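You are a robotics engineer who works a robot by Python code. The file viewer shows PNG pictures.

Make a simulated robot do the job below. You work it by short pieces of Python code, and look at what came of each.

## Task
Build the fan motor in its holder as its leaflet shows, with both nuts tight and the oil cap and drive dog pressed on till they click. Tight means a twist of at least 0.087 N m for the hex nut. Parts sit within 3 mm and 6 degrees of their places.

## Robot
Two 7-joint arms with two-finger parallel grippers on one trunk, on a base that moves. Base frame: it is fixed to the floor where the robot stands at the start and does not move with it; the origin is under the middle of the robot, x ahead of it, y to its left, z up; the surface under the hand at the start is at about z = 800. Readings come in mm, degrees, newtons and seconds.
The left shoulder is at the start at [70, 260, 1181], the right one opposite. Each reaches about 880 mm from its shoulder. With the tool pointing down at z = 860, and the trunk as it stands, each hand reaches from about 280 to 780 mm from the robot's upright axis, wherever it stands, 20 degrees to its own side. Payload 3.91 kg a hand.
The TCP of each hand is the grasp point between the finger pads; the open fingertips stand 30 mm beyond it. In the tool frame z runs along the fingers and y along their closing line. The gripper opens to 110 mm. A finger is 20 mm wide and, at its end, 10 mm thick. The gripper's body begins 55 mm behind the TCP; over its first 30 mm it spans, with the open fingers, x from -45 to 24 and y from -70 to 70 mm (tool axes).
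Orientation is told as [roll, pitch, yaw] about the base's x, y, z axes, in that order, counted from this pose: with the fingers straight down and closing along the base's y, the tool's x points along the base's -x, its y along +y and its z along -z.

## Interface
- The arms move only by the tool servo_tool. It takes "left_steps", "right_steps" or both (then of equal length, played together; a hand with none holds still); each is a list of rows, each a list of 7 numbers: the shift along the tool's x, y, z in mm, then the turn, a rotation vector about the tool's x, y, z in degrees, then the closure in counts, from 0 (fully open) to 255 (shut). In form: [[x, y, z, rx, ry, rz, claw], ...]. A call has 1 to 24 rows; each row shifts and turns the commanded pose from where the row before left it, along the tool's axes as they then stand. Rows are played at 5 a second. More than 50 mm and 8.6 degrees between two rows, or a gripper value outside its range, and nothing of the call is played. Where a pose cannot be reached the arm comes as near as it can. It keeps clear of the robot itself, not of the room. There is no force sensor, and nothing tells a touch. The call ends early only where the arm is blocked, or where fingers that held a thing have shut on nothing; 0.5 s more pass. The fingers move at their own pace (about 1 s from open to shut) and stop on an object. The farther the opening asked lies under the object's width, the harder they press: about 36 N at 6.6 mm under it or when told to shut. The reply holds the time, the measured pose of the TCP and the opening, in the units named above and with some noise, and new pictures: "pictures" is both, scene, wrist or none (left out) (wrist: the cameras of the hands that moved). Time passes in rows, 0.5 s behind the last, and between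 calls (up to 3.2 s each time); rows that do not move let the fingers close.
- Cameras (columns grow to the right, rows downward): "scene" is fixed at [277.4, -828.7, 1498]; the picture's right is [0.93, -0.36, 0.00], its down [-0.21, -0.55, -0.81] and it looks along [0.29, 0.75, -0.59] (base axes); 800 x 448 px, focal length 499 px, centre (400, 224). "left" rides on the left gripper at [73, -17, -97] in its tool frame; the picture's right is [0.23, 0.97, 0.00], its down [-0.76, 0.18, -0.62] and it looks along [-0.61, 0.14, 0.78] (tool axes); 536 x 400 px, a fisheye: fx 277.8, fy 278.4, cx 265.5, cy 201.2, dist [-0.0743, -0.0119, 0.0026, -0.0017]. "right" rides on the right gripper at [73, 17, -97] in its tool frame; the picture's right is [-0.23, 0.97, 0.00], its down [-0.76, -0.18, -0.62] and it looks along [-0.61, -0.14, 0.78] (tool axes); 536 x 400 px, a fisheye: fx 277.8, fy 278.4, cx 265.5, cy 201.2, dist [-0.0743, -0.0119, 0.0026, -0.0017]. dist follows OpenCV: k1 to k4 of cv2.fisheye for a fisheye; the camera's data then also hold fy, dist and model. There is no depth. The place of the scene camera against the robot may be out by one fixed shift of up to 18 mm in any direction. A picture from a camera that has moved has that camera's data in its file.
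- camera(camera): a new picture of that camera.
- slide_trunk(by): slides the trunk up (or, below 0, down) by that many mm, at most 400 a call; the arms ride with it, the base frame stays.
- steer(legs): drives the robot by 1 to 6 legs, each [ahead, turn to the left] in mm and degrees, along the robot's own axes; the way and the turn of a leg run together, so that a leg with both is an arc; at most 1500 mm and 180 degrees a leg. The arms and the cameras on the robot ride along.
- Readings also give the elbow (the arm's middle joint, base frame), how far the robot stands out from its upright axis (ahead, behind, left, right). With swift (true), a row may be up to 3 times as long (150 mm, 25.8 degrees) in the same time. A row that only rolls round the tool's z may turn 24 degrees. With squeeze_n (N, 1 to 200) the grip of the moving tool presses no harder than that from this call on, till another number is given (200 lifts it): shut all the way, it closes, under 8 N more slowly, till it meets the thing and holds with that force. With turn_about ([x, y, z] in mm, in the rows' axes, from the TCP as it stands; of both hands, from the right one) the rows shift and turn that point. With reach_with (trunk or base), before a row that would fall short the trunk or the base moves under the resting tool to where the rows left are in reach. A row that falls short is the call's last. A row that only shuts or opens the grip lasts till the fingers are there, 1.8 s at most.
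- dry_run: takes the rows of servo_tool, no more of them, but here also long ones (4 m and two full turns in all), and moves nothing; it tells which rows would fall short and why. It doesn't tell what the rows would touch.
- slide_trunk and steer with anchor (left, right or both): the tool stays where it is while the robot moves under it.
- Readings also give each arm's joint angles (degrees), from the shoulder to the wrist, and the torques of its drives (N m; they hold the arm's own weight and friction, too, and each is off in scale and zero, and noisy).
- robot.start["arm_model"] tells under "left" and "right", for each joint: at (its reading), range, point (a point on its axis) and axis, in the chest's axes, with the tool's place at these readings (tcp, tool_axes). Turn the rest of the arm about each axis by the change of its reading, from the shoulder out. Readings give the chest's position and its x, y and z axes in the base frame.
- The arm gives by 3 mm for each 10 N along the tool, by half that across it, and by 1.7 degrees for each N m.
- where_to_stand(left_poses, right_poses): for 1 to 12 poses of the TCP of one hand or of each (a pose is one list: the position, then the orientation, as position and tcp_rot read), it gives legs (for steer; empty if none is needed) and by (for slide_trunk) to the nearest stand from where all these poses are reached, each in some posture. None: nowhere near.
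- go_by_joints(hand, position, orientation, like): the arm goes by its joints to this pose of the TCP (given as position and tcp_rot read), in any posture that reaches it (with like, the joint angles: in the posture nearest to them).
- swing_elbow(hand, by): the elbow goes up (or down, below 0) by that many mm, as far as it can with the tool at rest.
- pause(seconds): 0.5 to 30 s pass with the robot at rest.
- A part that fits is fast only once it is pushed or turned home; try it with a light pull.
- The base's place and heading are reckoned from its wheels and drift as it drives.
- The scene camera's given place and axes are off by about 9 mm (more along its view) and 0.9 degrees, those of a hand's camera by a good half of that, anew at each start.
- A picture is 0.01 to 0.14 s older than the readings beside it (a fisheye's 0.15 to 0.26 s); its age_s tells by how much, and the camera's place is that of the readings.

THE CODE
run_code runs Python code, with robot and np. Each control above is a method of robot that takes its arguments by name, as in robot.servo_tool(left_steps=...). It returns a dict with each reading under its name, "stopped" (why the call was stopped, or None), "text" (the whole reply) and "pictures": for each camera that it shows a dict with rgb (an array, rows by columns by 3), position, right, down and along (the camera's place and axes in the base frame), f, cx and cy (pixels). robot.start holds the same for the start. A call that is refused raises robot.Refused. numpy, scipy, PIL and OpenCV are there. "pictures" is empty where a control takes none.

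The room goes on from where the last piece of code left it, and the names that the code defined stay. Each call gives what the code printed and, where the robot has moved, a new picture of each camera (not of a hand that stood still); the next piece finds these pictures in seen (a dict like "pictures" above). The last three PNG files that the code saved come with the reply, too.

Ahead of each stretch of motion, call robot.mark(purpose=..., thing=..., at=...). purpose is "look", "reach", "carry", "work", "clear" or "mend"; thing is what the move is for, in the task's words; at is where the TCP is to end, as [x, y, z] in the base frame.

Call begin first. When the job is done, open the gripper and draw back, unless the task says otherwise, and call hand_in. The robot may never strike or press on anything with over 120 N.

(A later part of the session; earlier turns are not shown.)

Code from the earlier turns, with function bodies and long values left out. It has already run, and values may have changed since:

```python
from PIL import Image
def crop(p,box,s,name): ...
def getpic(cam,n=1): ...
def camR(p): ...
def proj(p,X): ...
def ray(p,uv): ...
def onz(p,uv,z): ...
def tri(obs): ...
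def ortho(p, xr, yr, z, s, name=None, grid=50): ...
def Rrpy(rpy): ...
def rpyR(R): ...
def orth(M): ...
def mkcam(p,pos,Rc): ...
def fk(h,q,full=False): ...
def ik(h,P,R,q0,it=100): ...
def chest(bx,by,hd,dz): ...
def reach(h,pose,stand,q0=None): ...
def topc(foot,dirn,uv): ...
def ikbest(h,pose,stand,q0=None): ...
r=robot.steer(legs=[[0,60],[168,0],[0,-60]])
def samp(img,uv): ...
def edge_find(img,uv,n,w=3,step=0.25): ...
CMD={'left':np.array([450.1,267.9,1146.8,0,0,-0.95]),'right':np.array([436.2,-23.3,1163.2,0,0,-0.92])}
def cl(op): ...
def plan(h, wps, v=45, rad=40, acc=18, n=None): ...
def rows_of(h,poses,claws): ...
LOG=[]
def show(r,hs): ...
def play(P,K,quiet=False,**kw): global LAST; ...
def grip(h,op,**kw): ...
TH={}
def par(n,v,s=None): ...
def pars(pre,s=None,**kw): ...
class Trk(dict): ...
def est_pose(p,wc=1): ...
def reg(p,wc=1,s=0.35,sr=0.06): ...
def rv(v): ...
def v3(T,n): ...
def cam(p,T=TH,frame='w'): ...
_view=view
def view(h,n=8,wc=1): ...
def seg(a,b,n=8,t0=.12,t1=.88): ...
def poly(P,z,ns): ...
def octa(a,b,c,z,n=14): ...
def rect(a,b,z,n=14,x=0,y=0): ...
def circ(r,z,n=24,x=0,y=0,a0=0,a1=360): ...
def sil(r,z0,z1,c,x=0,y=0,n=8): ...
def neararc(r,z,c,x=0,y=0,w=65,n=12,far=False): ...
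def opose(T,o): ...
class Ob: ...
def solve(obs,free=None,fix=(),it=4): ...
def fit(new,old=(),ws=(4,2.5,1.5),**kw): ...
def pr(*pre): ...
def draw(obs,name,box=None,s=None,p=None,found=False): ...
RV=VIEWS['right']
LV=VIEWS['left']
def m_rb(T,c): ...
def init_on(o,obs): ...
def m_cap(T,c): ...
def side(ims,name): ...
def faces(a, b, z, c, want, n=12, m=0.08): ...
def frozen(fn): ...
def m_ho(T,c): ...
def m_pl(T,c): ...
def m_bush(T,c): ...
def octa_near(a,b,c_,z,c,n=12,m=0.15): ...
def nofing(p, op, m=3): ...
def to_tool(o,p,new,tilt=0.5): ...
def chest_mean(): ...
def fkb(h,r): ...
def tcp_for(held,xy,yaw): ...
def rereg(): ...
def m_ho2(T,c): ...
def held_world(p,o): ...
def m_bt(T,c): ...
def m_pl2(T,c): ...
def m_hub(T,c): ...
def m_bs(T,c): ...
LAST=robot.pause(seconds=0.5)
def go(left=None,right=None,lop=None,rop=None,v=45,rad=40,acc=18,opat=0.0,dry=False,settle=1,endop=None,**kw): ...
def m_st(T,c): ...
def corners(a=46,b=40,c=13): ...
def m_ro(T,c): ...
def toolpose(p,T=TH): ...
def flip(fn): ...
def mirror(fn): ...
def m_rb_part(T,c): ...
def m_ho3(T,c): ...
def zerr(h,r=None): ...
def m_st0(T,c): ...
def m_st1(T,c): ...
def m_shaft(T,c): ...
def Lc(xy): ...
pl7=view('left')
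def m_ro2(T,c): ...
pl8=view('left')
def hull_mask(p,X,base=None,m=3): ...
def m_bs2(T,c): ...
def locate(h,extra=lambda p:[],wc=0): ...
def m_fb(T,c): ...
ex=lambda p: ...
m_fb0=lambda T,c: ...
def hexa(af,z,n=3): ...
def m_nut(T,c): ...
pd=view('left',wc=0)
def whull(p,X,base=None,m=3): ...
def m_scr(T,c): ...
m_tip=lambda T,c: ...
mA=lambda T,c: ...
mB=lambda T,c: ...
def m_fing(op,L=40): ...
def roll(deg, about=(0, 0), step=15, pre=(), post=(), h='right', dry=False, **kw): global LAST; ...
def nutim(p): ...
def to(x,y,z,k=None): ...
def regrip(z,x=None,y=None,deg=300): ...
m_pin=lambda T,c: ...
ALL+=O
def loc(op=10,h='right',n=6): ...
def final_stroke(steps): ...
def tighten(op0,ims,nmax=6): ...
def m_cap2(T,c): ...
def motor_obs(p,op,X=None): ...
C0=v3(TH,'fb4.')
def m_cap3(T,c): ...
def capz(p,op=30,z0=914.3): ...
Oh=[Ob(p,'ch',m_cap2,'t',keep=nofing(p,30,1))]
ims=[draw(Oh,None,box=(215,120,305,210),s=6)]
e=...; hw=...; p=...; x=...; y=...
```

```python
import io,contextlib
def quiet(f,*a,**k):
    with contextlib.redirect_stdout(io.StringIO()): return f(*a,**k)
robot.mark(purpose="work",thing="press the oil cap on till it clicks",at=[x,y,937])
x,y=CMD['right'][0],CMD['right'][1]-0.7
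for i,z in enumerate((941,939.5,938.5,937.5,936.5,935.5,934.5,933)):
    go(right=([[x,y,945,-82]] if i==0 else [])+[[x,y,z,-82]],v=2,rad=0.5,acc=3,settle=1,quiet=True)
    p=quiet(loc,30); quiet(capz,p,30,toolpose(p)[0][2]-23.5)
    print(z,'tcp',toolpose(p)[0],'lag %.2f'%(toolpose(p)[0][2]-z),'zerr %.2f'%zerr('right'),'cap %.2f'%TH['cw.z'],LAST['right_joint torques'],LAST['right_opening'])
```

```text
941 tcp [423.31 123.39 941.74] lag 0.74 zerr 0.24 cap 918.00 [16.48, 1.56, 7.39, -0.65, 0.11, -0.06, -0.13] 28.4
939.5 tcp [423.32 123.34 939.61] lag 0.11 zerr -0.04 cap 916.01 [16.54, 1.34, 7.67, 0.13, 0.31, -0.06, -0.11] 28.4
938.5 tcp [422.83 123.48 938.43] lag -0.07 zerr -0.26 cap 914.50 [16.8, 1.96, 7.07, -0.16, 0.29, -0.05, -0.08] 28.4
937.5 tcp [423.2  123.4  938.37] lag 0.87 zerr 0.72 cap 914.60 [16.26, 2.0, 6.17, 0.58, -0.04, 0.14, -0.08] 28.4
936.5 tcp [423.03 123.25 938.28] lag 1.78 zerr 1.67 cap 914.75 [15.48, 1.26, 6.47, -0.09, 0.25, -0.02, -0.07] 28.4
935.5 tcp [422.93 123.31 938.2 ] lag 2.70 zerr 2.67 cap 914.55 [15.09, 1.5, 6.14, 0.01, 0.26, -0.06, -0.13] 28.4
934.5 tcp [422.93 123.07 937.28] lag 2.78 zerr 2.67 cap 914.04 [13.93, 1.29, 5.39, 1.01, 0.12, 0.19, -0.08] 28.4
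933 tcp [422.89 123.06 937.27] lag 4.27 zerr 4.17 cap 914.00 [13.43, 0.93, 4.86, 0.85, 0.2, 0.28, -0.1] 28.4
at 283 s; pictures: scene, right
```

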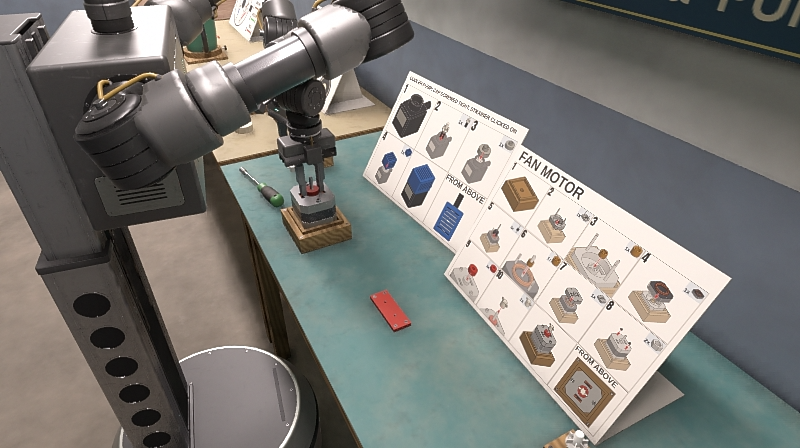

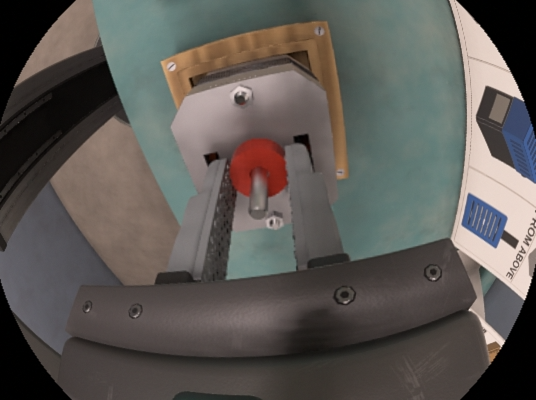

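```python
robot.mark(purpose="work",thing="check the oil cap with a light pull",at=[x,y,938.2])
go(right=[[x,y,938.1,-82]],v=1.5,acc=2,settle=2,quiet=True); z=938.1
p=quiet(loc,30); im=quiet(capz,p,30,914)
print(z,'tcp',toolpose(p)[0],'lag %.2f'%(toolpose(p)[0][2]-z),'zerr %.2f'%zerr('right'),'cap %.2f'%TH['cw.z'],LAST['right_joint torques'],LAST['right_opening'])
# the drive dog, from the waiting left hand
pd2=view('left',wc=0); pd2['wc']=0
pars('dog.',x=425.6,y=427.5,z=816,a=21); pars('D.',2,r=9,h=16,wl=15,ww=2.2,wz=0)
def m_dog(T,c):
    r,wl,ww,wz=T['D.r'],T['D.wl'],T['D.ww'],T['D.wz']
    return np.vstack([circ(r,0,12,a0=25,a1=155),circ(r,0,12,a0=205,a1=335)]+[seg([s*(r+0.7),k*ww,wz],[s*wl,k*ww,wz],4) for s in(-1,1) for k in (-1,1)]+[seg([s*wl,-ww,wz],[s*wl,ww,wz],3,.3,.7) for s in (-1,1)])
X,e=tri([(cam(LV[1]),np.array((342,35))),(cam(pl7),np.array((347.5,116))),(cam(pl8),np.array((361.5,131))),(cam(pd2),np.array((260.7,124.7)))]); print(X,e); TH.update({'dog.x':X[0],'dog.y':X[1],'dog.z':X[2]})
O=[Ob(q,'dog',m_dog) for q in (pd2,pd,pl7,pl8)]; fit(O,ALL,ws=(2.5,1.5,1.2)); ALL+=O; pr('dog','D.'); print(toolpose(pd2)[0])
side([draw([o],None,s=7) for o in O],'a.png')
```

```text
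938.1 tcp [422.96 123.06 937.36] lag -0.74 zerr -0.78 cap 914.12 [16.98, 2.14, 7.04, 0.25, -0.31, 0.25, -0.12] 28.4
[425.4  426.99 815.63] [array([-0.3, -0.9]), array([0.4, 0.6]), array([-0.9, -0.3]), array([0.8, 0.7])]
rms [('L30', 'dog', 44, 0.26), ('L29', 'dog', 44, 0.26), ('L8', 'dog', 46, 0.31), ('L9', 'dog', 46, 0.22)]
dog.x=425.67(0.25) dog.y=426.60(0.25) dog.z=815.05(0.47) dog.a=20.86(0.21)
D.r=9.17(0.04) D.h=16.00(-1.00) D.wl=16.25(0.08) D.ww=2.20(0.05) D.wz=0.10(0.18)
[426.31 429.89 895.37]
at 284 s; pictures: scene, a.png
```

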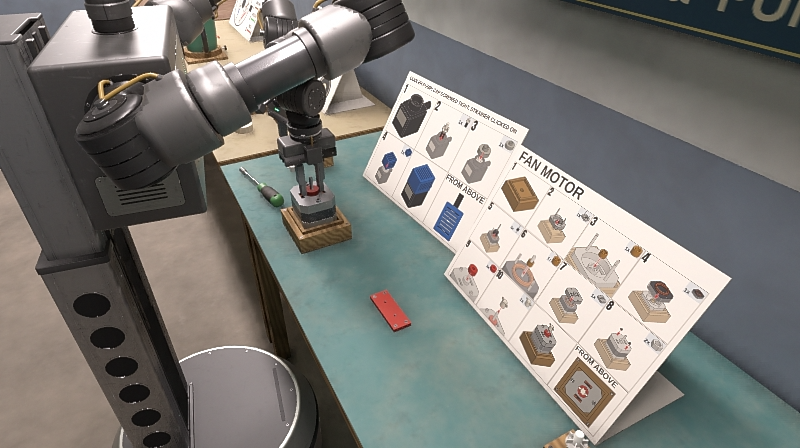

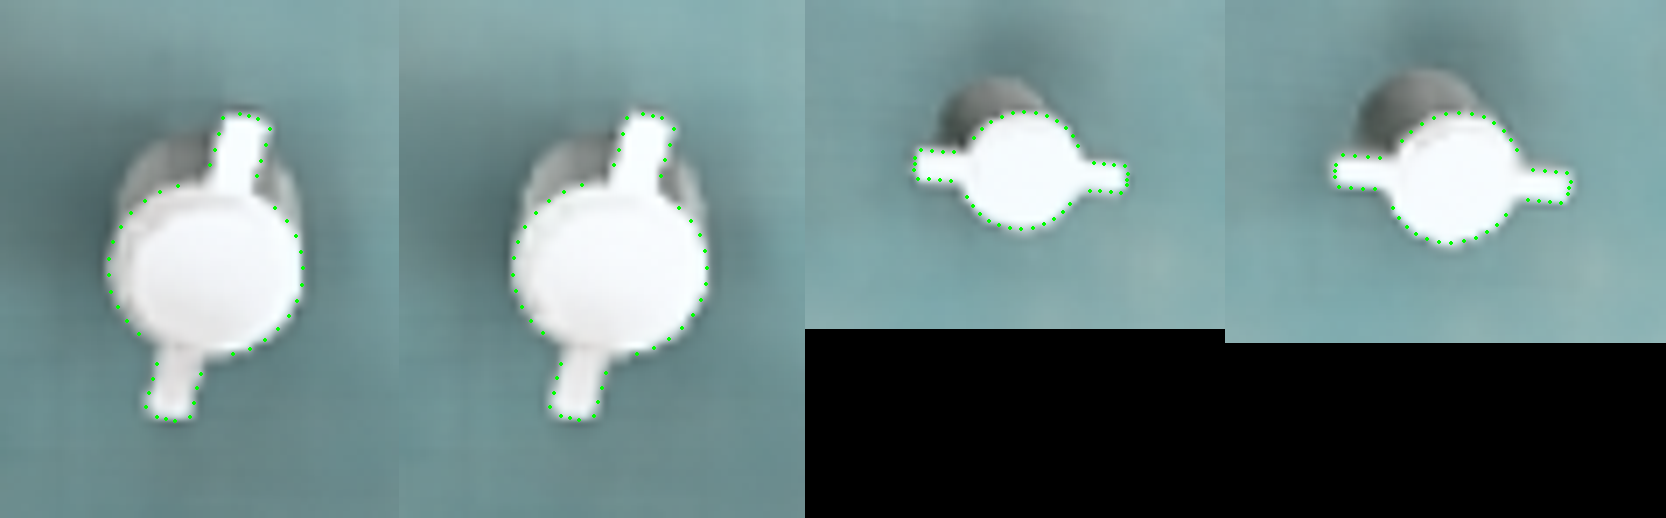

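```python
robot.mark(purpose="clear",thing="oil cap",at=[490,-160,1080])
play({'right':[np.array([x,y,937.3,0,0,-82])]*2},{'right':[cl(48)]*2},quiet=True)
p=quiet(loc,48); im=quiet(capz,p,48,914); print('cap',TH['cw.z'],LAST['right_opening']); pcl=p
pars('tip2.',0.25,x=C0[0],y=C0[1]); par('tip2.z',945.5,2)
Ot=[Ob(q,'tip2',lambda T,c:circ(3.0,0,14),gmin=3) for q in (pcl,RV[84],RV[77],RV[72])]; fit(Ot,free=['tip2'],ws=(2,1.5)); pr('tip2')
side([im]+[draw([o],None,s=7) for o in Ot],'b.png')
dx,dy=Lc(v3(TH,'dog.')); da=TH['dog.a']
WR=[[x,y,1010,-82],[490,-160,1080,-70]]; WL=[[dx,dy,870,da],[dx,dy,833.3,da]]
go(right=WR,left=WL,rad={'right':25,'left':10},dry=True)
robot.mark(purpose="reach",thing="drive dog",at=[dx,dy,833.5])
go(right=WR,left=WL,rad={'right':25,'left':10},acc=12,settle=2,lop=34)
p=view('left',wc=0); p['wc']=0; pd3=p
O=[Ob(p,'dog',m_dog)]; fit(O,ALL,ws=(5,2.5,1.5)); pr('dog','D.',p['id']); to_tool('dog',p,'dh',0.5); pr('dh')
Ob_=[Ob(p,'dog',lambda T,c:np.vstack([circ(T['D.r']-0.15,-T['D.h'],5,a0=135,a1=175),circ(T['D.r']-0.15,-T['D.h'],5,a0=200,a1=240)]))]; fit(Ob_,free=['D.h'],ws=(3,1.5)); pr('D.h')
draw(O+Ob_,'a.png',box=(215,120,325,230))
```

```text
cap 914.0967996602378 48.4
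rms [('R94', 'tip2', 12, 0.55), ('R84', 'tip2', 11, 0.72), ('R77', 'tip2', 13, 0.26), ('R72', 'tip2', 10, 0.22)]
tip2.x=423.06(0.06) tip2.y=123.31(0.23) tip2.z=944.40(0.29)
11 every row is in reach
left cmd [425.28 426.96 833.3    0.     0.    20.86] read [424.5, 426.1, 832.1] [0.0, -0.1, 21.0] fk [424.9  426.67 831.64] op 34.5 
   q [99.3, 42.1, -129.8, 138.8, -61.4, -19.6, -158.8] tq [17.9, -1.94, 4.11, 2.37, -0.1, 0.07, 0.07]
right cmd [ 490. -160. 1080.    0.    0.  -70.] read [489.0, -161.1, 1081.3] [0.4, 0.2, -69.8] fk [ 488.86 -159.96 1079.83] op 48.4 
   q [136.1, 43.7, -118.4, 129.9, -73.2, 27.8, -119.0] tq [14.31, -6.15, 7.01, -2.58, 0.03, 0.13, -0.14]
   t 288.6 stopped None chest [84.8, 139.7, 1181.4] [-691.0, 249.0]
rms [('L31', 'dog', 38, 0.56)]
dog.x=425.50(0.23) dog.y=426.78(0.24) dog.z=814.50(0.40) dog.a=21.04(0.16)
D.r=9.16(0.04) D.h=16.00(-1.00) D.wl=16.25(0.07) D.ww=2.13(0.04) D.wz=0.19(0.15)
L31.dx=0.32(0.25) L31.dy=-0.28(0.17) L31.dz=0.37(0.29) L31.rx=-0.00(0.06) L31.ry=-0.01(0.06) L31.rz=-0.01(0.06)
dh.x=-0.09(-1.00) dh.y=0.32(-1.00) dh.z=-18.02(-1.00) dh.a=-0.01(-1.00) dh.tx=0.00(-1.00) dh.ty=0.00(-1.00)
rms [('L31', 'dog', 6, 0.63)]
D.h=15.64(0.31)
at 289 s; pictures: scene, right, left, b.png, a.png
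```

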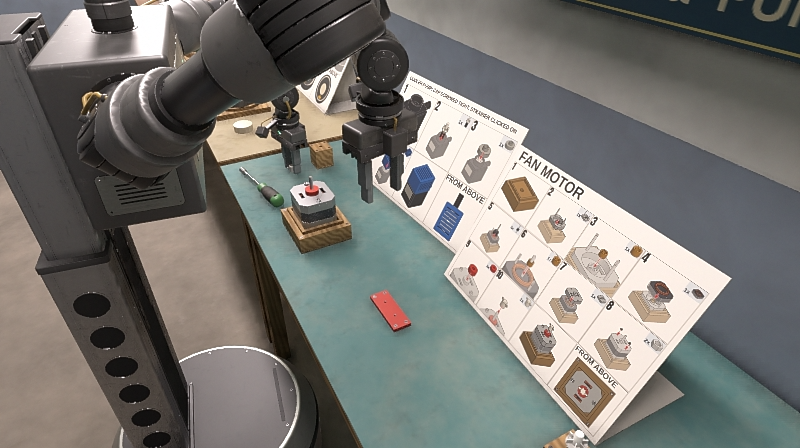

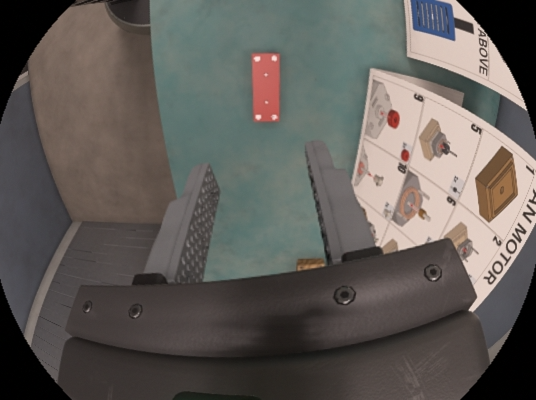

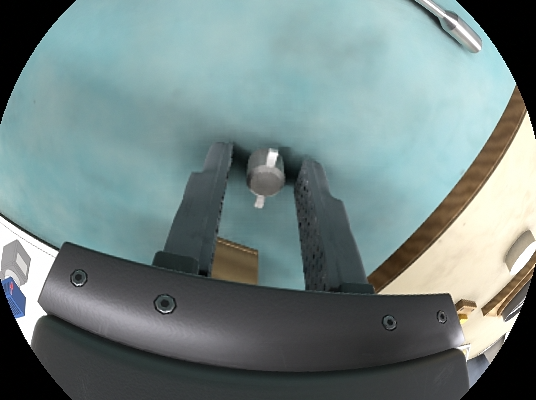

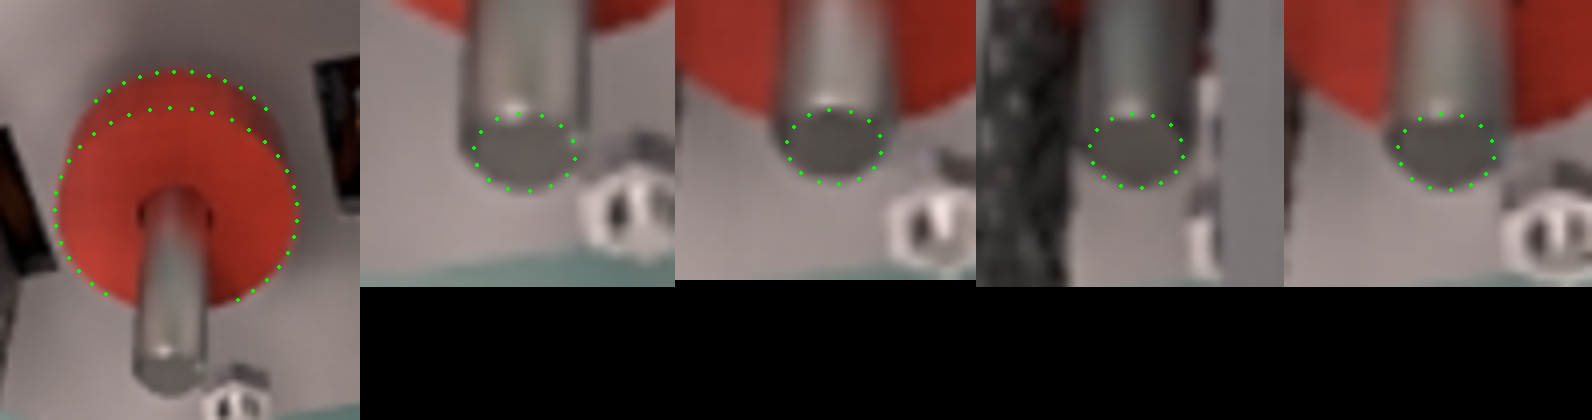

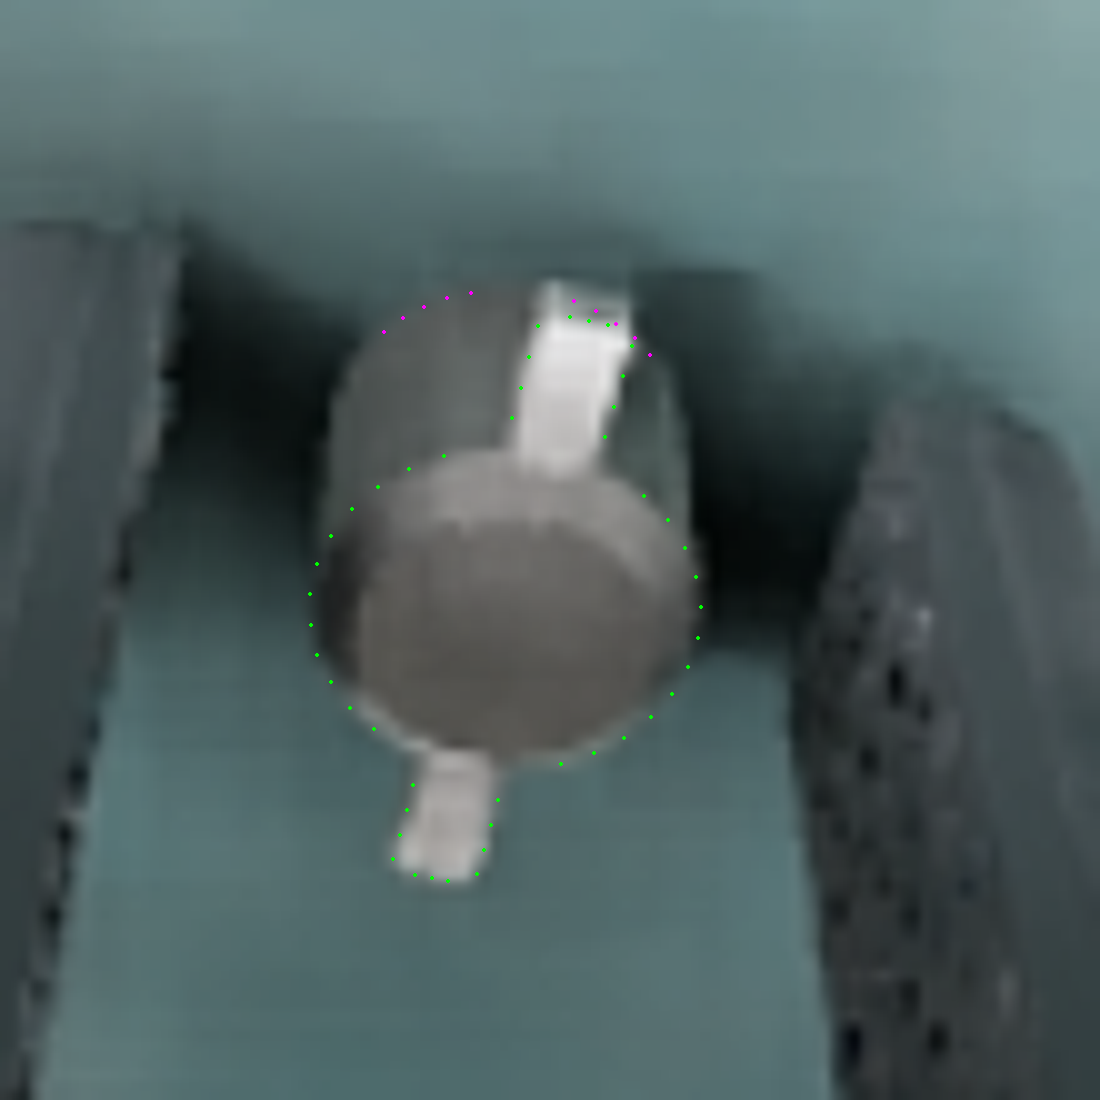

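```python
import inspect
robot.mark(purpose='reach',thing='drive dog',at=[425.3,427.0,833.3])
grip('left',0)
pd4=view('left',wc=0)
op=LAST['left_opening'] if 'left_opening' in LAST else None
print([k for k in LAST.keys()])
O=[Ob(pd4,'dh',m_dog,'t',keep=nofing(pd4,18,1))]
fit(O,free=['dh.x','dh.y','dh.a']); pr('dh.','D.')
draw(O,'a.png',box=(190,110,390,300))
```

```text
left cmd [425.28 426.96 833.3    0.     0.    20.86] read [424.6, 426.1, 832.0] [0.0, -0.1, 21.0] fk [424.9  426.67 831.64] op 16.9 
   q [99.3, 42.1, -129.8, 138.8, -61.4, -19.6, -158.8] tq [16.96, -1.27, 3.91, 2.01, -0.23, 0.0, 0.08]
   t 289.4 stopped None chest [84.8, 139.8, 1181.4] [-691.0, 249.0]
['stopped', 'text', 'clock', 'left_position', 'left_tcp_rot', 'left_opening', 'left_joint angles', 'left_joint torques', 'left_elbow', 'right_position', 'right_tcp_rot', 'right_opening', 'right_joint angles', 'right_joint torques', 'right_elbow', "left joints allow a turn about the tool's z of", 'trunk travel left (down, up)', 'robot x, y, heading', 'stands out', 'chest position', 'chest axes', 'pictures']
rms [('L32', 'dh', 24, 0.34)]
dh.x=-0.01(0.08) dh.y=0.23(0.06) dh.z=-18.02(-1.00) dh.a=1.01(0.29) dh.tx=0.00(-1.00) dh.ty=0.00(-1.00)
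D.r=9.16(0.04) D.h=15.64(0.31) D.wl=16.25(0.07) D.ww=2.13(0.04) D.wz=0.19(0.15)
at 289 s; pictures: scene, left, a.png
```

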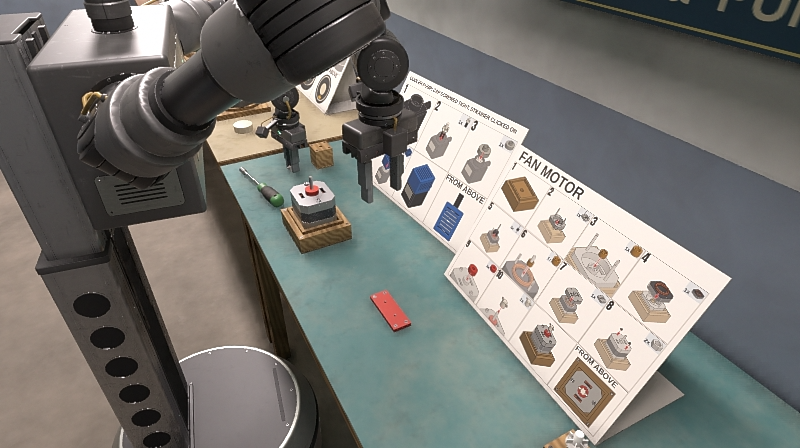

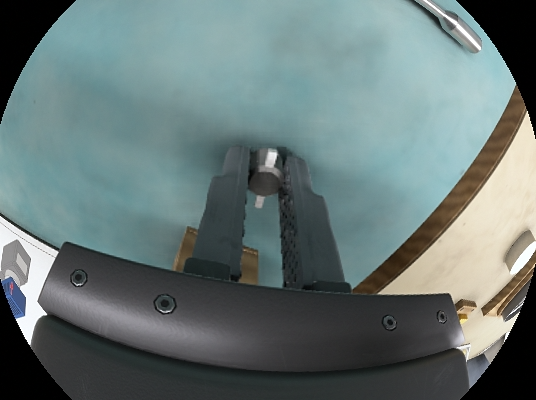

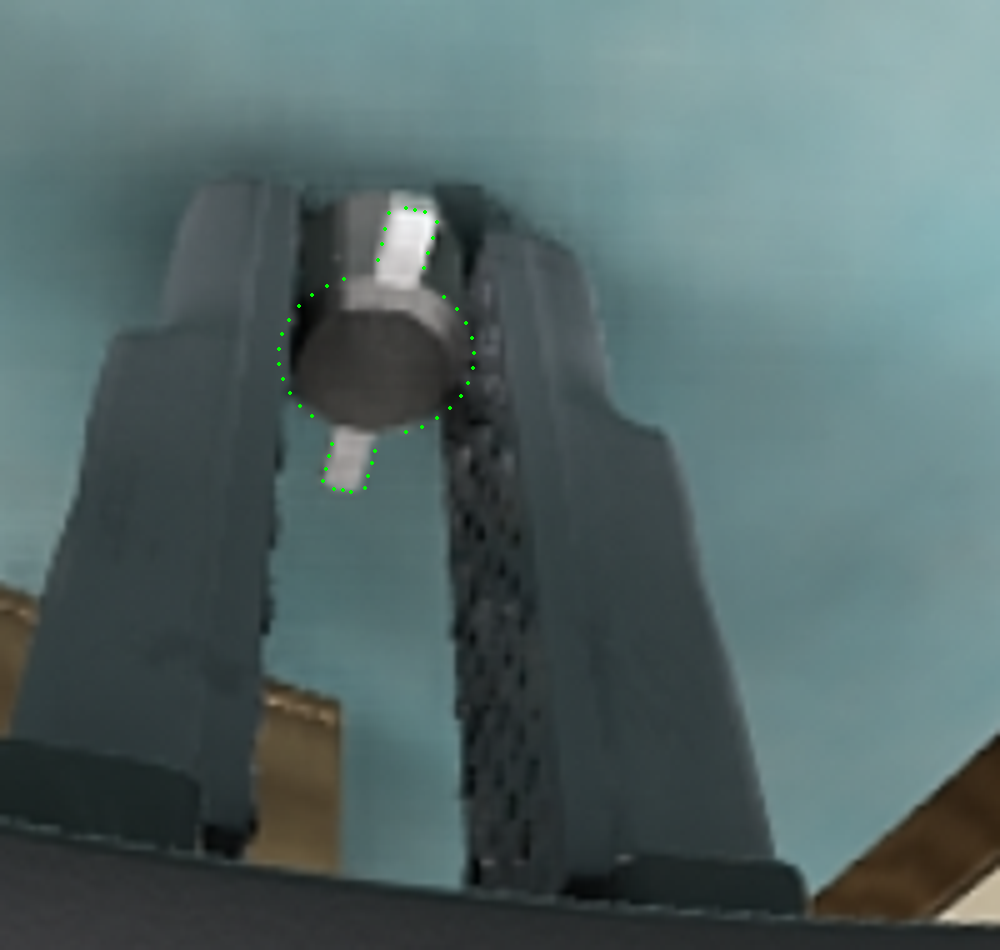

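```python
yaw=97.6-0.7
txy=tcp_for('dh',[423.05,123.3],yaw); cxy=Lc(txy); print(txy,cxy)
W=[[425.3,427,895,24],[472,320,990,55],[cxy[0],cxy[1],1012,yaw],[cxy[0],cxy[1],988,yaw]]
go(left=W,dry=True)
robot.mark(purpose='carry',thing='drive dog',at=[float(txy[0]),float(txy[1]),970.0])
go(left=W,settle=2)
HELDX=np.array([[x,y,z] for x,y in [(17,3),(17,-3),(-17,3),(-17,-3),(7,8),(7,-8),(-7,8),(-7,-8),(0,10),(0,-10)] for z in (-15.5,-34)],float)
pd5=loc(18,'left'); print(toolpose(pd5)[0]); 
O=[Ob(pd5,'dh',m_dog,'t',keep=nofing(pd5,18,1))]
fit(O,free=['dh.x','dh.y','dh.a']); pr('dh.')
print(held_world(pd5,'dh'))
draw(pd5['O']+O,'a.png',box=(150,30,390,250))
```

```text
[423.27 123.33] [np.float64(422.8884974103794), np.float64(123.68046588496797)]
14 every row is in reach
left cmd [422.89 123.68 988.     0.     0.    96.9 ] read [425.2, 122.0, 988.2] [0.4, 0.0, 96.9] fk [424.53 122.3  988.74] op 16.9 
   q [123.0, -6.1, -108.8, 123.0, -53.5, 16.1, -43.3] tq [16.51, 3.66, 5.45, -4.03, -0.18, -0.08, 0.02]
   t 292.9 stopped None chest [85.6, 138.6, 1181.7] [-691.0, 249.0]
rms [('L33', 'fb4', 52, 0.25), ('L33', 'ho', 47, 0.37)]
[425.3  122.51 988.88]
rms [('L33', 'dh', 25, 0.32)]
dh.x=0.09(0.07) dh.y=0.03(0.06) dh.z=-18.02(-1.00) dh.a=1.13(0.30) dh.tx=0.00(-1.00) dh.ty=0.00(-1.00)
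(array([425.14, 122.57, 970.86]), np.float64(98.08214757050361), array([0.01, 0.  , 1.  ]))
at 293 s; pictures: scene, left, a.png
```

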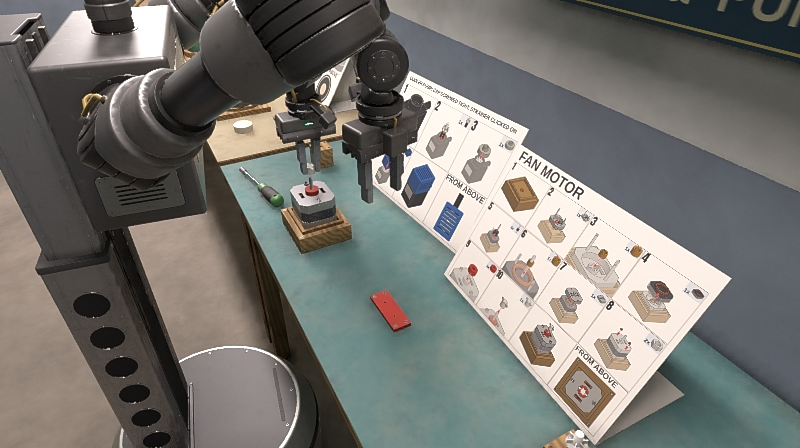

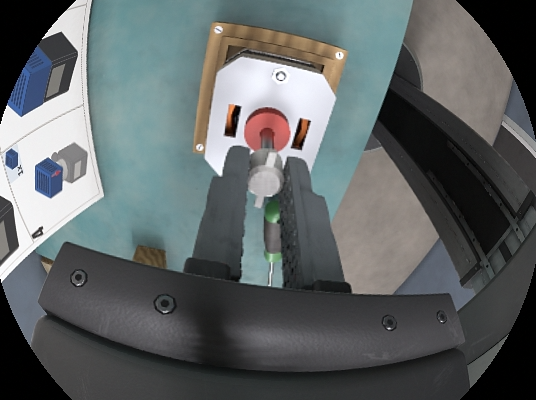

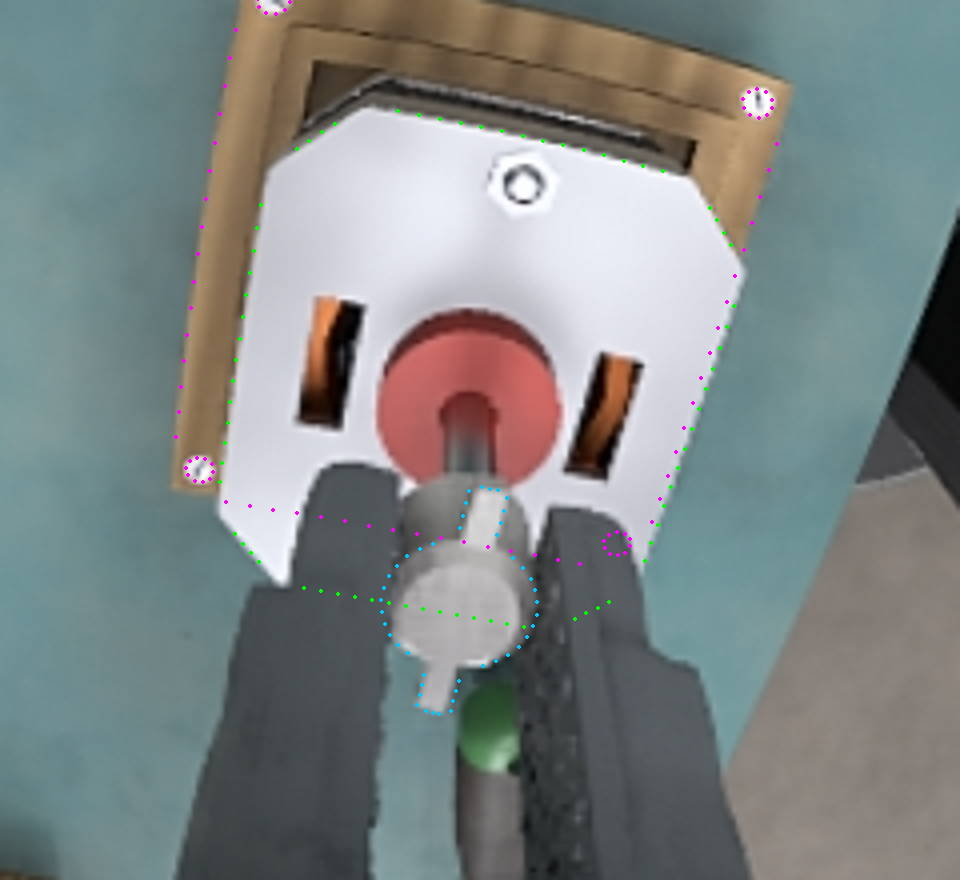

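```python
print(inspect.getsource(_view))
pd5=loc(18,'left',n=8); print(pd5['P'],toolpose(pd5)[0]); print(held_world(pd5,'dh'))
r=robot.camera(camera='left'); print(r['left_position'],r['left_tcp_rot'],fkb('left',r)[0],r['clock'])
for c,l in LOG[-14:]: print(c['left'],l['left_position'],l['left_tcp_rot'],l['chest position'])
```

```text
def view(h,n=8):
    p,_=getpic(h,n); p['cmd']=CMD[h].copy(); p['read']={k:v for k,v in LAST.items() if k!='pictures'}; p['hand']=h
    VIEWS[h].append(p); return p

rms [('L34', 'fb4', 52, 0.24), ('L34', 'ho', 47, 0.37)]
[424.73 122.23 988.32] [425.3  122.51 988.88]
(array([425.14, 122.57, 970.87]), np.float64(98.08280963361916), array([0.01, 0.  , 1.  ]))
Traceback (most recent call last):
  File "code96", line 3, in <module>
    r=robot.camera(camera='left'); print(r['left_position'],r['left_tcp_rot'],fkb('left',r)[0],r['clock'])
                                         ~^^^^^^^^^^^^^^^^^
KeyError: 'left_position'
at 293 s; pictures: none, as the robot has not moved
```

```python
for c,l in LOG[-45:]: print(c['left'][[0,1,2,5]],np.round(np.array(l['left_position'])-c['left'][:3],1),np.round(fkb('left',l)[0]-c['left'][:3],1),l['left_tcp_rot'],l['left_opening'],l['clock'])
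pr('tip','left.o','fb4','cw')
```

```text
[425. 428. 895.  22.] [1.1 2.7 0.8] [0.5 1.4 0.9] [0.1, 0.5, 22.1] 40.8 227.1
[425. 428. 895.  22.] [ 1.7  1.9 -0.6] [0.5 1.4 0.9] [0.0, 0.5, 22.1] 40.8 227.7
[425. 428. 895.  22.] [ 1.5  1.4 -0.4] [0.5 1.4 0.9] [0.0, 0.5, 22.1] 40.8 228.3
[425. 428. 895.  22.] [ 1.5  1.5 -0.5] [0.5 1.4 0.9] [0.1, 0.5, 22.1] 40.8 228.9
[425. 428. 895.  22.] [ 2.   1.5 -0.6] [0.5 1.4 0.9] [0.1, 0.5, 22.1] 40.8 229.9
[425. 428. 895.  22.] [ 1.8  1.7 -0.6] [ 0.9  1.5 -0.1] [0.0, 0.5, 22.1] 40.8 234.4
[425. 428. 895.  22.] [ 2.   1.8 -0.7] [ 0.9  1.5 -0.1] [0.0, 0.5, 22.1] 40.8 235.8
[425. 428. 895.  22.] [ 1.8  1.9 -0.7] [ 0.9  1.5 -0.1] [0.0, 0.5, 22.1] 40.8 236.4
[425. 428. 895.  22.] [ 1.9  1.5 -0.6] [ 0.9  1.5 -0.1] [0.1, 0.5, 22.1] 40.8 237.0
[425. 428. 895.  22.] [ 1.9  1.5 -0.6] [ 0.9  1.5 -0.1] [0.1, 0.5, 22.1] 40.8 238.0
[425. 428. 895.  22.] [-0.3  1.2  1.4] [0.6 1.8 2.4] [0.1, 0.5, 22.1] 40.8 242.7
[425. 428. 895.  22.] [-0.1  1.5  0.9] [1.2 1.9 1.8] [0.1, 0.5, 22.1] 40.8 244.6
[425. 428. 895.  22.] [-0.1  1.4  1. ] [0.7 1.9 1.4] [0.1, 0.5, 22.1] 40.8 247.7
[425. 428. 895.  22.] [-0.1  1.7  0.9] [0.7 1.9 1.4] [0.1, 0.5, 22.1] 40.8 249.0
[425. 428. 895.  22.] [0.  1.6 0.9] [0.7 1.9 1.4] [0.1, 0.5, 22.1] 40.8 250.3
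[425. 428. 895.  22.] [ 1.4  1.4 -0.1] [0.5 1.4 0.9] [0.1, 0.5, 22.1] 40.8 251.7
[425. 428. 895.  22.] [1.2 1.4 0. ] [0.3 1.4 0.4] [0.1, 0.5, 22.1] 40.8 253.2
[425. 428. 895.  22.] [-0.6  0.2  2. ] [1.  1.5 0.4] [0.1, 0.5, 22.1] 40.8 254.5
[425. 428. 895.  22.] [ 1.5  1.3 -0.2] [1.  1.4 1.4] [0.0, 0.6, 22.1] 40.8 256.0
[425. 428. 895.  22.] [ 1.4  1.2 -0.3] [0.5 1.4 0.9] [0.1, 0.3, 22.0] 40.8 257.1
[425. 428. 895.  22.] [1.6 2.7 1.2] [0.5 1.4 0.9] [0.0, 0.5, 22.1] 40.8 258.6
[425. 428. 895.  22.] [2.  2.8 1. ] [0.5 1.4 0.9] [0.0, 0.5, 22.1] 40.8 260.9
[425. 428. 895.  22.] [-0.5  1.6  0.5] [ 0.5  1.5 -0.1] [-0.1, 0.3, 22.2] 40.8 263.0
[425. 428. 895.  22.] [-1.8  2.1  1.7] [ 0.5  1.9 -0. ] [-0.1, 0.2, 22.2] 40.8 264.3
[425. 428. 895.  22.] [0.4 1.8 1.1] [0.6 1.8 1.4] [-0.1, 0.3, 22.2] 40.8 267.5
[425. 428. 895.  22.] [0.2 1.9 1. ] [0.9 1.8 1.4] [-0.1, 0.3, 22.2] 40.8 269.0
[425. 428. 895.  22.] [0.5 1.9 0.8] [0.9 1.8 1.4] [-0.1, 0.4, 22.0] 40.8 270.3
[425. 428. 895.  22.] [0.5 1.9 0.8] [0.9 1.8 1.4] [0.0, 0.2, 22.0] 40.8 271.3
[425. 428. 895.  22.] [0.6 1.8 0.8] [0.9 1.8 1.4] [0.0, 0.2, 22.0] 40.8 273.0
[425. 428. 895.  22.] [0.5 1.9 0.8] [0.9 1.8 1.4] [0.0, 0.2, 22.0] 40.8 274.0
[425. 428. 895.  22.] [0.5 1.9 0.8] [0.9 1.8 1.4] [0.0, 0.2, 22.0] 40.8 275.4
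[425. 428. 895.  22.] [0.5 1.9 0.6] [ 0.5  1.9 -0. ] [0.0, 0.2, 22.0] 40.8 276.7
[425. 428. 895.  22.] [0.5 1.8 0.8] [1.  1.8 0.4] [0.0, 0.2, 22.0] 40.8 277.9
[425. 428. 895.  22.] [0.6 1.8 0.8] [1.  1.8 0.4] [0.0, 0.2, 22.0] 40.8 278.6
[425. 428. 895.  22.] [0.5 1.8 0.8] [1.  1.8 0.4] [0.0, 0.2, 22.0] 40.8 279.3
[425. 428. 895.  22.] [0.5 2.  0.7] [ 0.5  1.9 -0. ] [0.0, 0.2, 22.0] 40.8 280.0
[425. 428. 895.  22.] [0.3 1.8 0.9] [ 0.8  1.8 -0. ] [0.0, 0.2, 22.0] 40.8 280.7
[425. 428. 895.  22.] [0.3 1.8 0.8] [ 0.5  1.9 -0. ] [0.0, 0.2, 22.0] 40.8 281.4
[425. 428. 895.  22.] [0.2 1.9 0.9] [ 0.5  1.9 -0. ] [0.0, 0.2, 22.0] 40.8 282.2
[425. 428. 895.  22.] [0.1 1.9 0.9] [ 0.8  1.8 -0. ] [0.0, 0.2, 22.0] 40.8 282.9
[425. 428. 895.  22.] [0.7 2.1 0.8] [1.  1.8 0.4] [0.0, 0.2, 22.0] 40.8 284.4
[425. 428. 895.  22.] [0.5 1.8 0.8] [1.  1.8 0.4] [0.0, 0.2, 21.9] 40.8 285.4
[425.28 426.96 833.3   20.86] [-0.8 -0.9 -1.2] [-0.4 -0.3 -1.7] [0.0, -0.1, 21.0] 34.5 288.6
[425.28 426.96 833.3   20.86] [-0.7 -0.9 -1.3] [-0.4 -0.3 -1.7] [0.0, -0.1, 21.0] 16.9 289.4
[422.89 123.68 988.    96.9 ] [ 2.3 -1.7  0.2] [ 1.6 -1.4  0.7] [0.4, 0.0, 96.9] 16.9 292.9
tip.x=423.23(0.24) tip.y=122.93(0.47) tip.z=943.59(0.62) tip2.x=423.06(0.06) tip2.y=123.31(0.23) tip2.z=944.40(0.29)
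left.ox=0.38(0.17) left.oy=-0.35(0.23) left.oz=0.09(0.19)
fb4.x=423.01(0.12) fb4.y=123.31(0.16) fb4.a=97.46(0.21) fb4.z=903.28(0.18)
cw.x=422.90(0.04) cw.y=123.28(0.05) cw.z=914.10(0.13)
at 293 s; pictures: none, as the robot has not moved
```

```python
def dogloc(n=6):
    p=quiet(loc,18,'left',n) if True else None
    return p
go(left=[[421.5,124.0,981.5,96.6]],settle=2)
pd6=loc(18,'left'); print(toolpose(pd6)[0]); print(held_world(pd6,'dh'))
S,_=getpic('scene',6); crop(S,(280,140,345,225),10,'s.png')
draw(pd6['O'],'a.png',box=(190,70,350,220))
```

```text
left cmd [421.5 124.  981.5   0.    0.   96.6] read [422.7, 123.2, 982.2] [0.4, 0.0, 96.9] fk [422.17 122.31 982.44] op 16.9 
   q [122.2, -6.5, -109.1, 123.3, -53.5, 15.1, -42.9] tq [17.95, 4.22, 5.03, -3.58, -0.28, -0.02, 0.07]
   t 293.7 stopped None chest [85.9, 138.7, 1181.6] [-691.0, 249.0]
rms [('L35', 'fb4', 49, 0.21), ('L35', 'ho', 45, 0.34)]
[422.98 122.3  982.09]
(array([422.81, 122.36, 964.08]), np.float64(98.04206269995363), array([0.01, 0.  , 1.  ]))
at 294 s; pictures: scene, left, s.png, a.png
```

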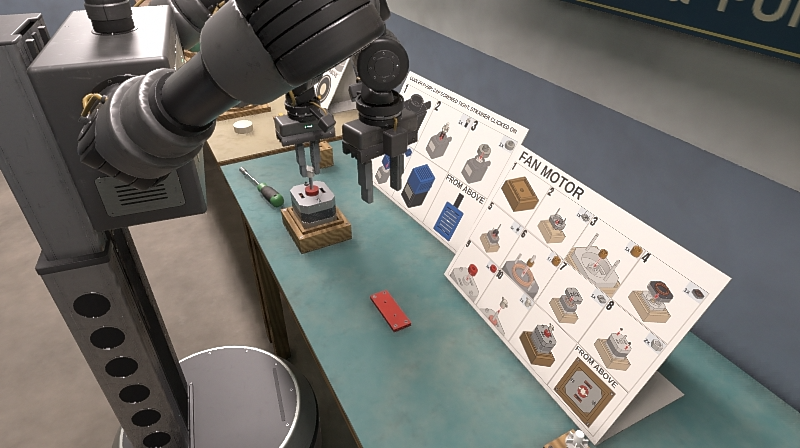

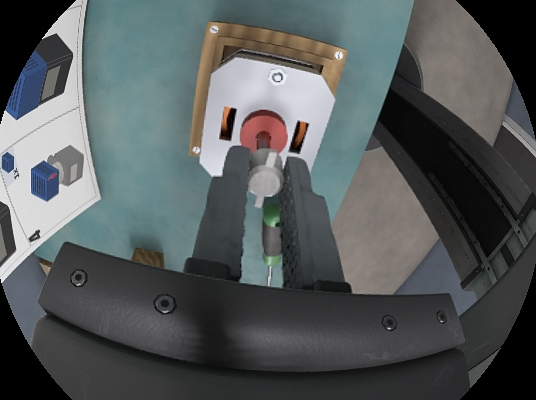

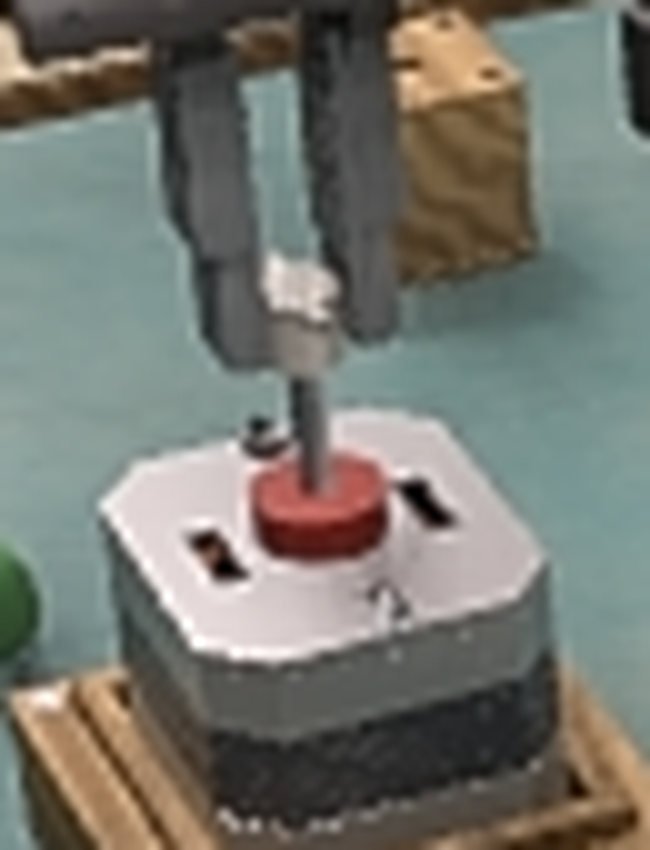

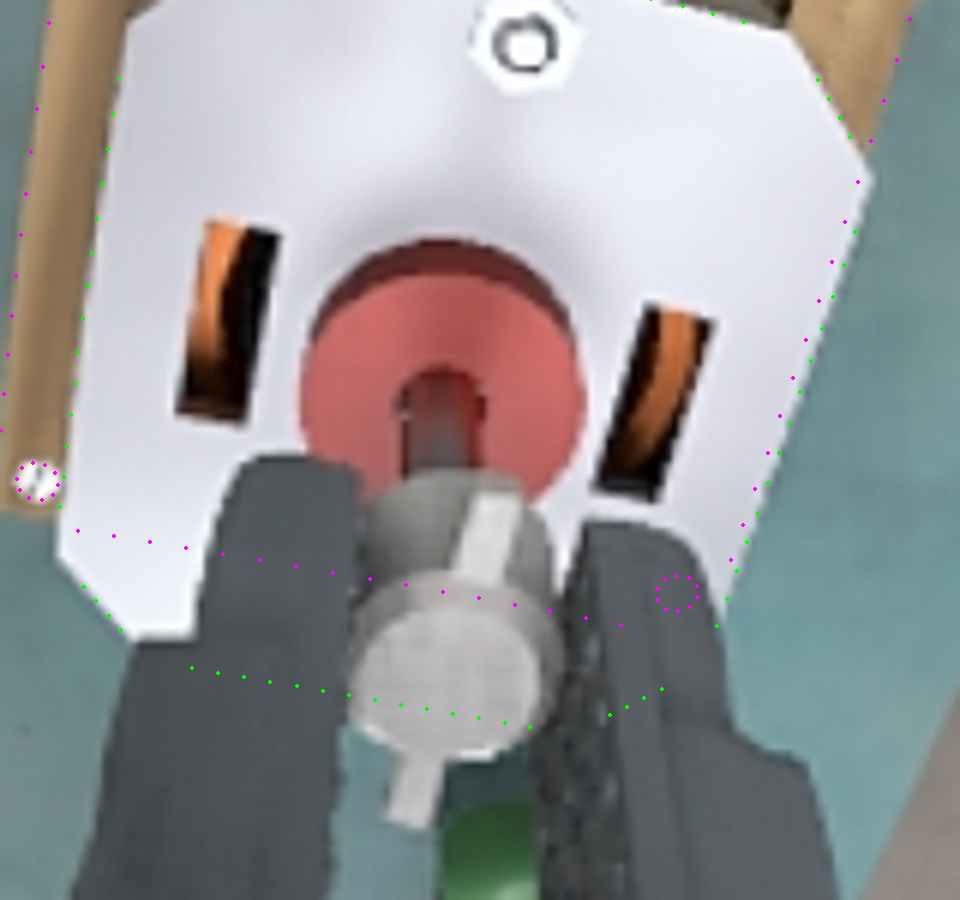

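```python
def dchk(show_=True):
    p=quiet(loc,18,'left',6)
    r=LAST
    print('cmd',CMD['left'][:3],'tcp',toolpose(p)[0],'lag %.2f'%(toolpose(p)[0][2]-CMD['left'][2]),'read',r['left_position'],r['left_tcp_rot'],'tq',r['left_joint torques'])
    return p
go(left=[[421.8,125.0,980.2,96.6],[421.8,125.0,975.5,96.6]],v=3,settle=2)
pd7=dchk(); print(held_world(pd7,'dh'))
O=[Ob(pd7,'dh',m_dog,'t',keep=nofing(pd7,18,1))]
draw(pd7['O']+O,'a.png',box=(190,70,350,220))
```

```text
left cmd [421.8 125.  975.5   0.    0.   96.6] read [422.5, 123.6, 977.5] [0.4, 0.0, 96.9] fk [420.77 123.92 977.14] op 16.9 
   q [121.6, -6.7, -109.5, 123.7, -53.5, 14.2, -42.8] tq [17.01, 3.8, 4.64, -4.29, -0.17, 0.08, -0.08]
   t 295.1 stopped None chest [85.8, 138.8, 1181.6] [-691.0, 249.0]
cmd [421.8 125.  975.5] tcp [422.15 123.34 977.06] lag 1.56 read [422.5, 123.6, 977.5] [0.4, 0.0, 96.9] tq [17.01, 3.8, 4.64, -4.29, -0.17, 0.08, -0.08]
(array([421.98, 123.41, 959.04]), np.float64(98.02558297284656), array([0.01, 0.  , 1.  ]))
at 295 s; pictures: scene, left, a.png
```

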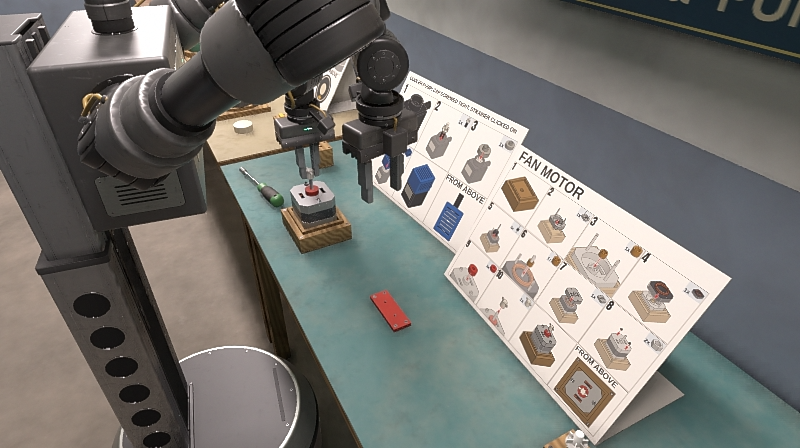

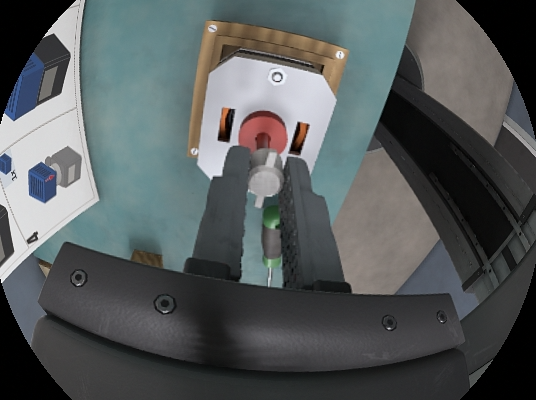

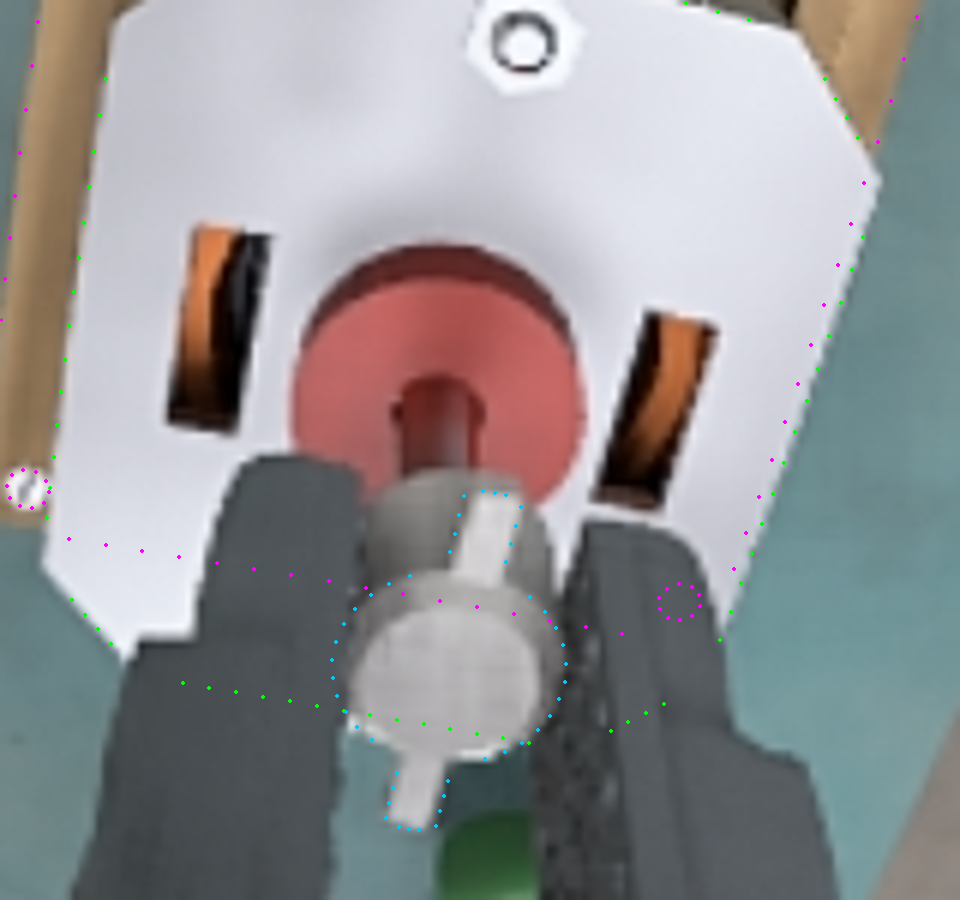

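```python
go(left=[[422.7,125.0,974.8,96.6],[422.7,124.9,972.5,96.6]],v=3,settle=2)
pd7=dchk(); print(held_world(pd7,'dh'))
O=[Ob(pd7,'dh',m_dog,'t',keep=nofing(pd7,18,1))]
draw(pd7['O']+O,'a.png',box=(190,70,350,220))
```

```text
left cmd [422.7 124.9 972.5   0.    0.   96.6] read [424.7, 123.7, 972.7] [0.3, 0.0, 96.8] fk [423.34 124.67 973.76] op 16.9 
   q [121.1, -6.6, -110.0, 123.4, -53.5, 13.8, -43.3] tq [16.87, 4.1, 5.02, -3.33, -0.19, -0.12, 0.01]
   t 296.0 stopped None chest [85.7, 138.8, 1181.6] [-691.0, 249.0]
cmd [422.7 124.9 972.5] tcp [424.3  123.99 973.27] lag 0.77 read [424.7, 123.7, 972.7] [0.3, 0.0, 96.8] tq [16.87, 4.1, 5.02, -3.33, -0.19, -0.12, 0.01]
(array([424.11, 124.07, 955.26]), np.float64(97.96078197346846), array([0.01, 0.  , 1.  ]))
at 296 s; pictures: scene, left, a.png
```

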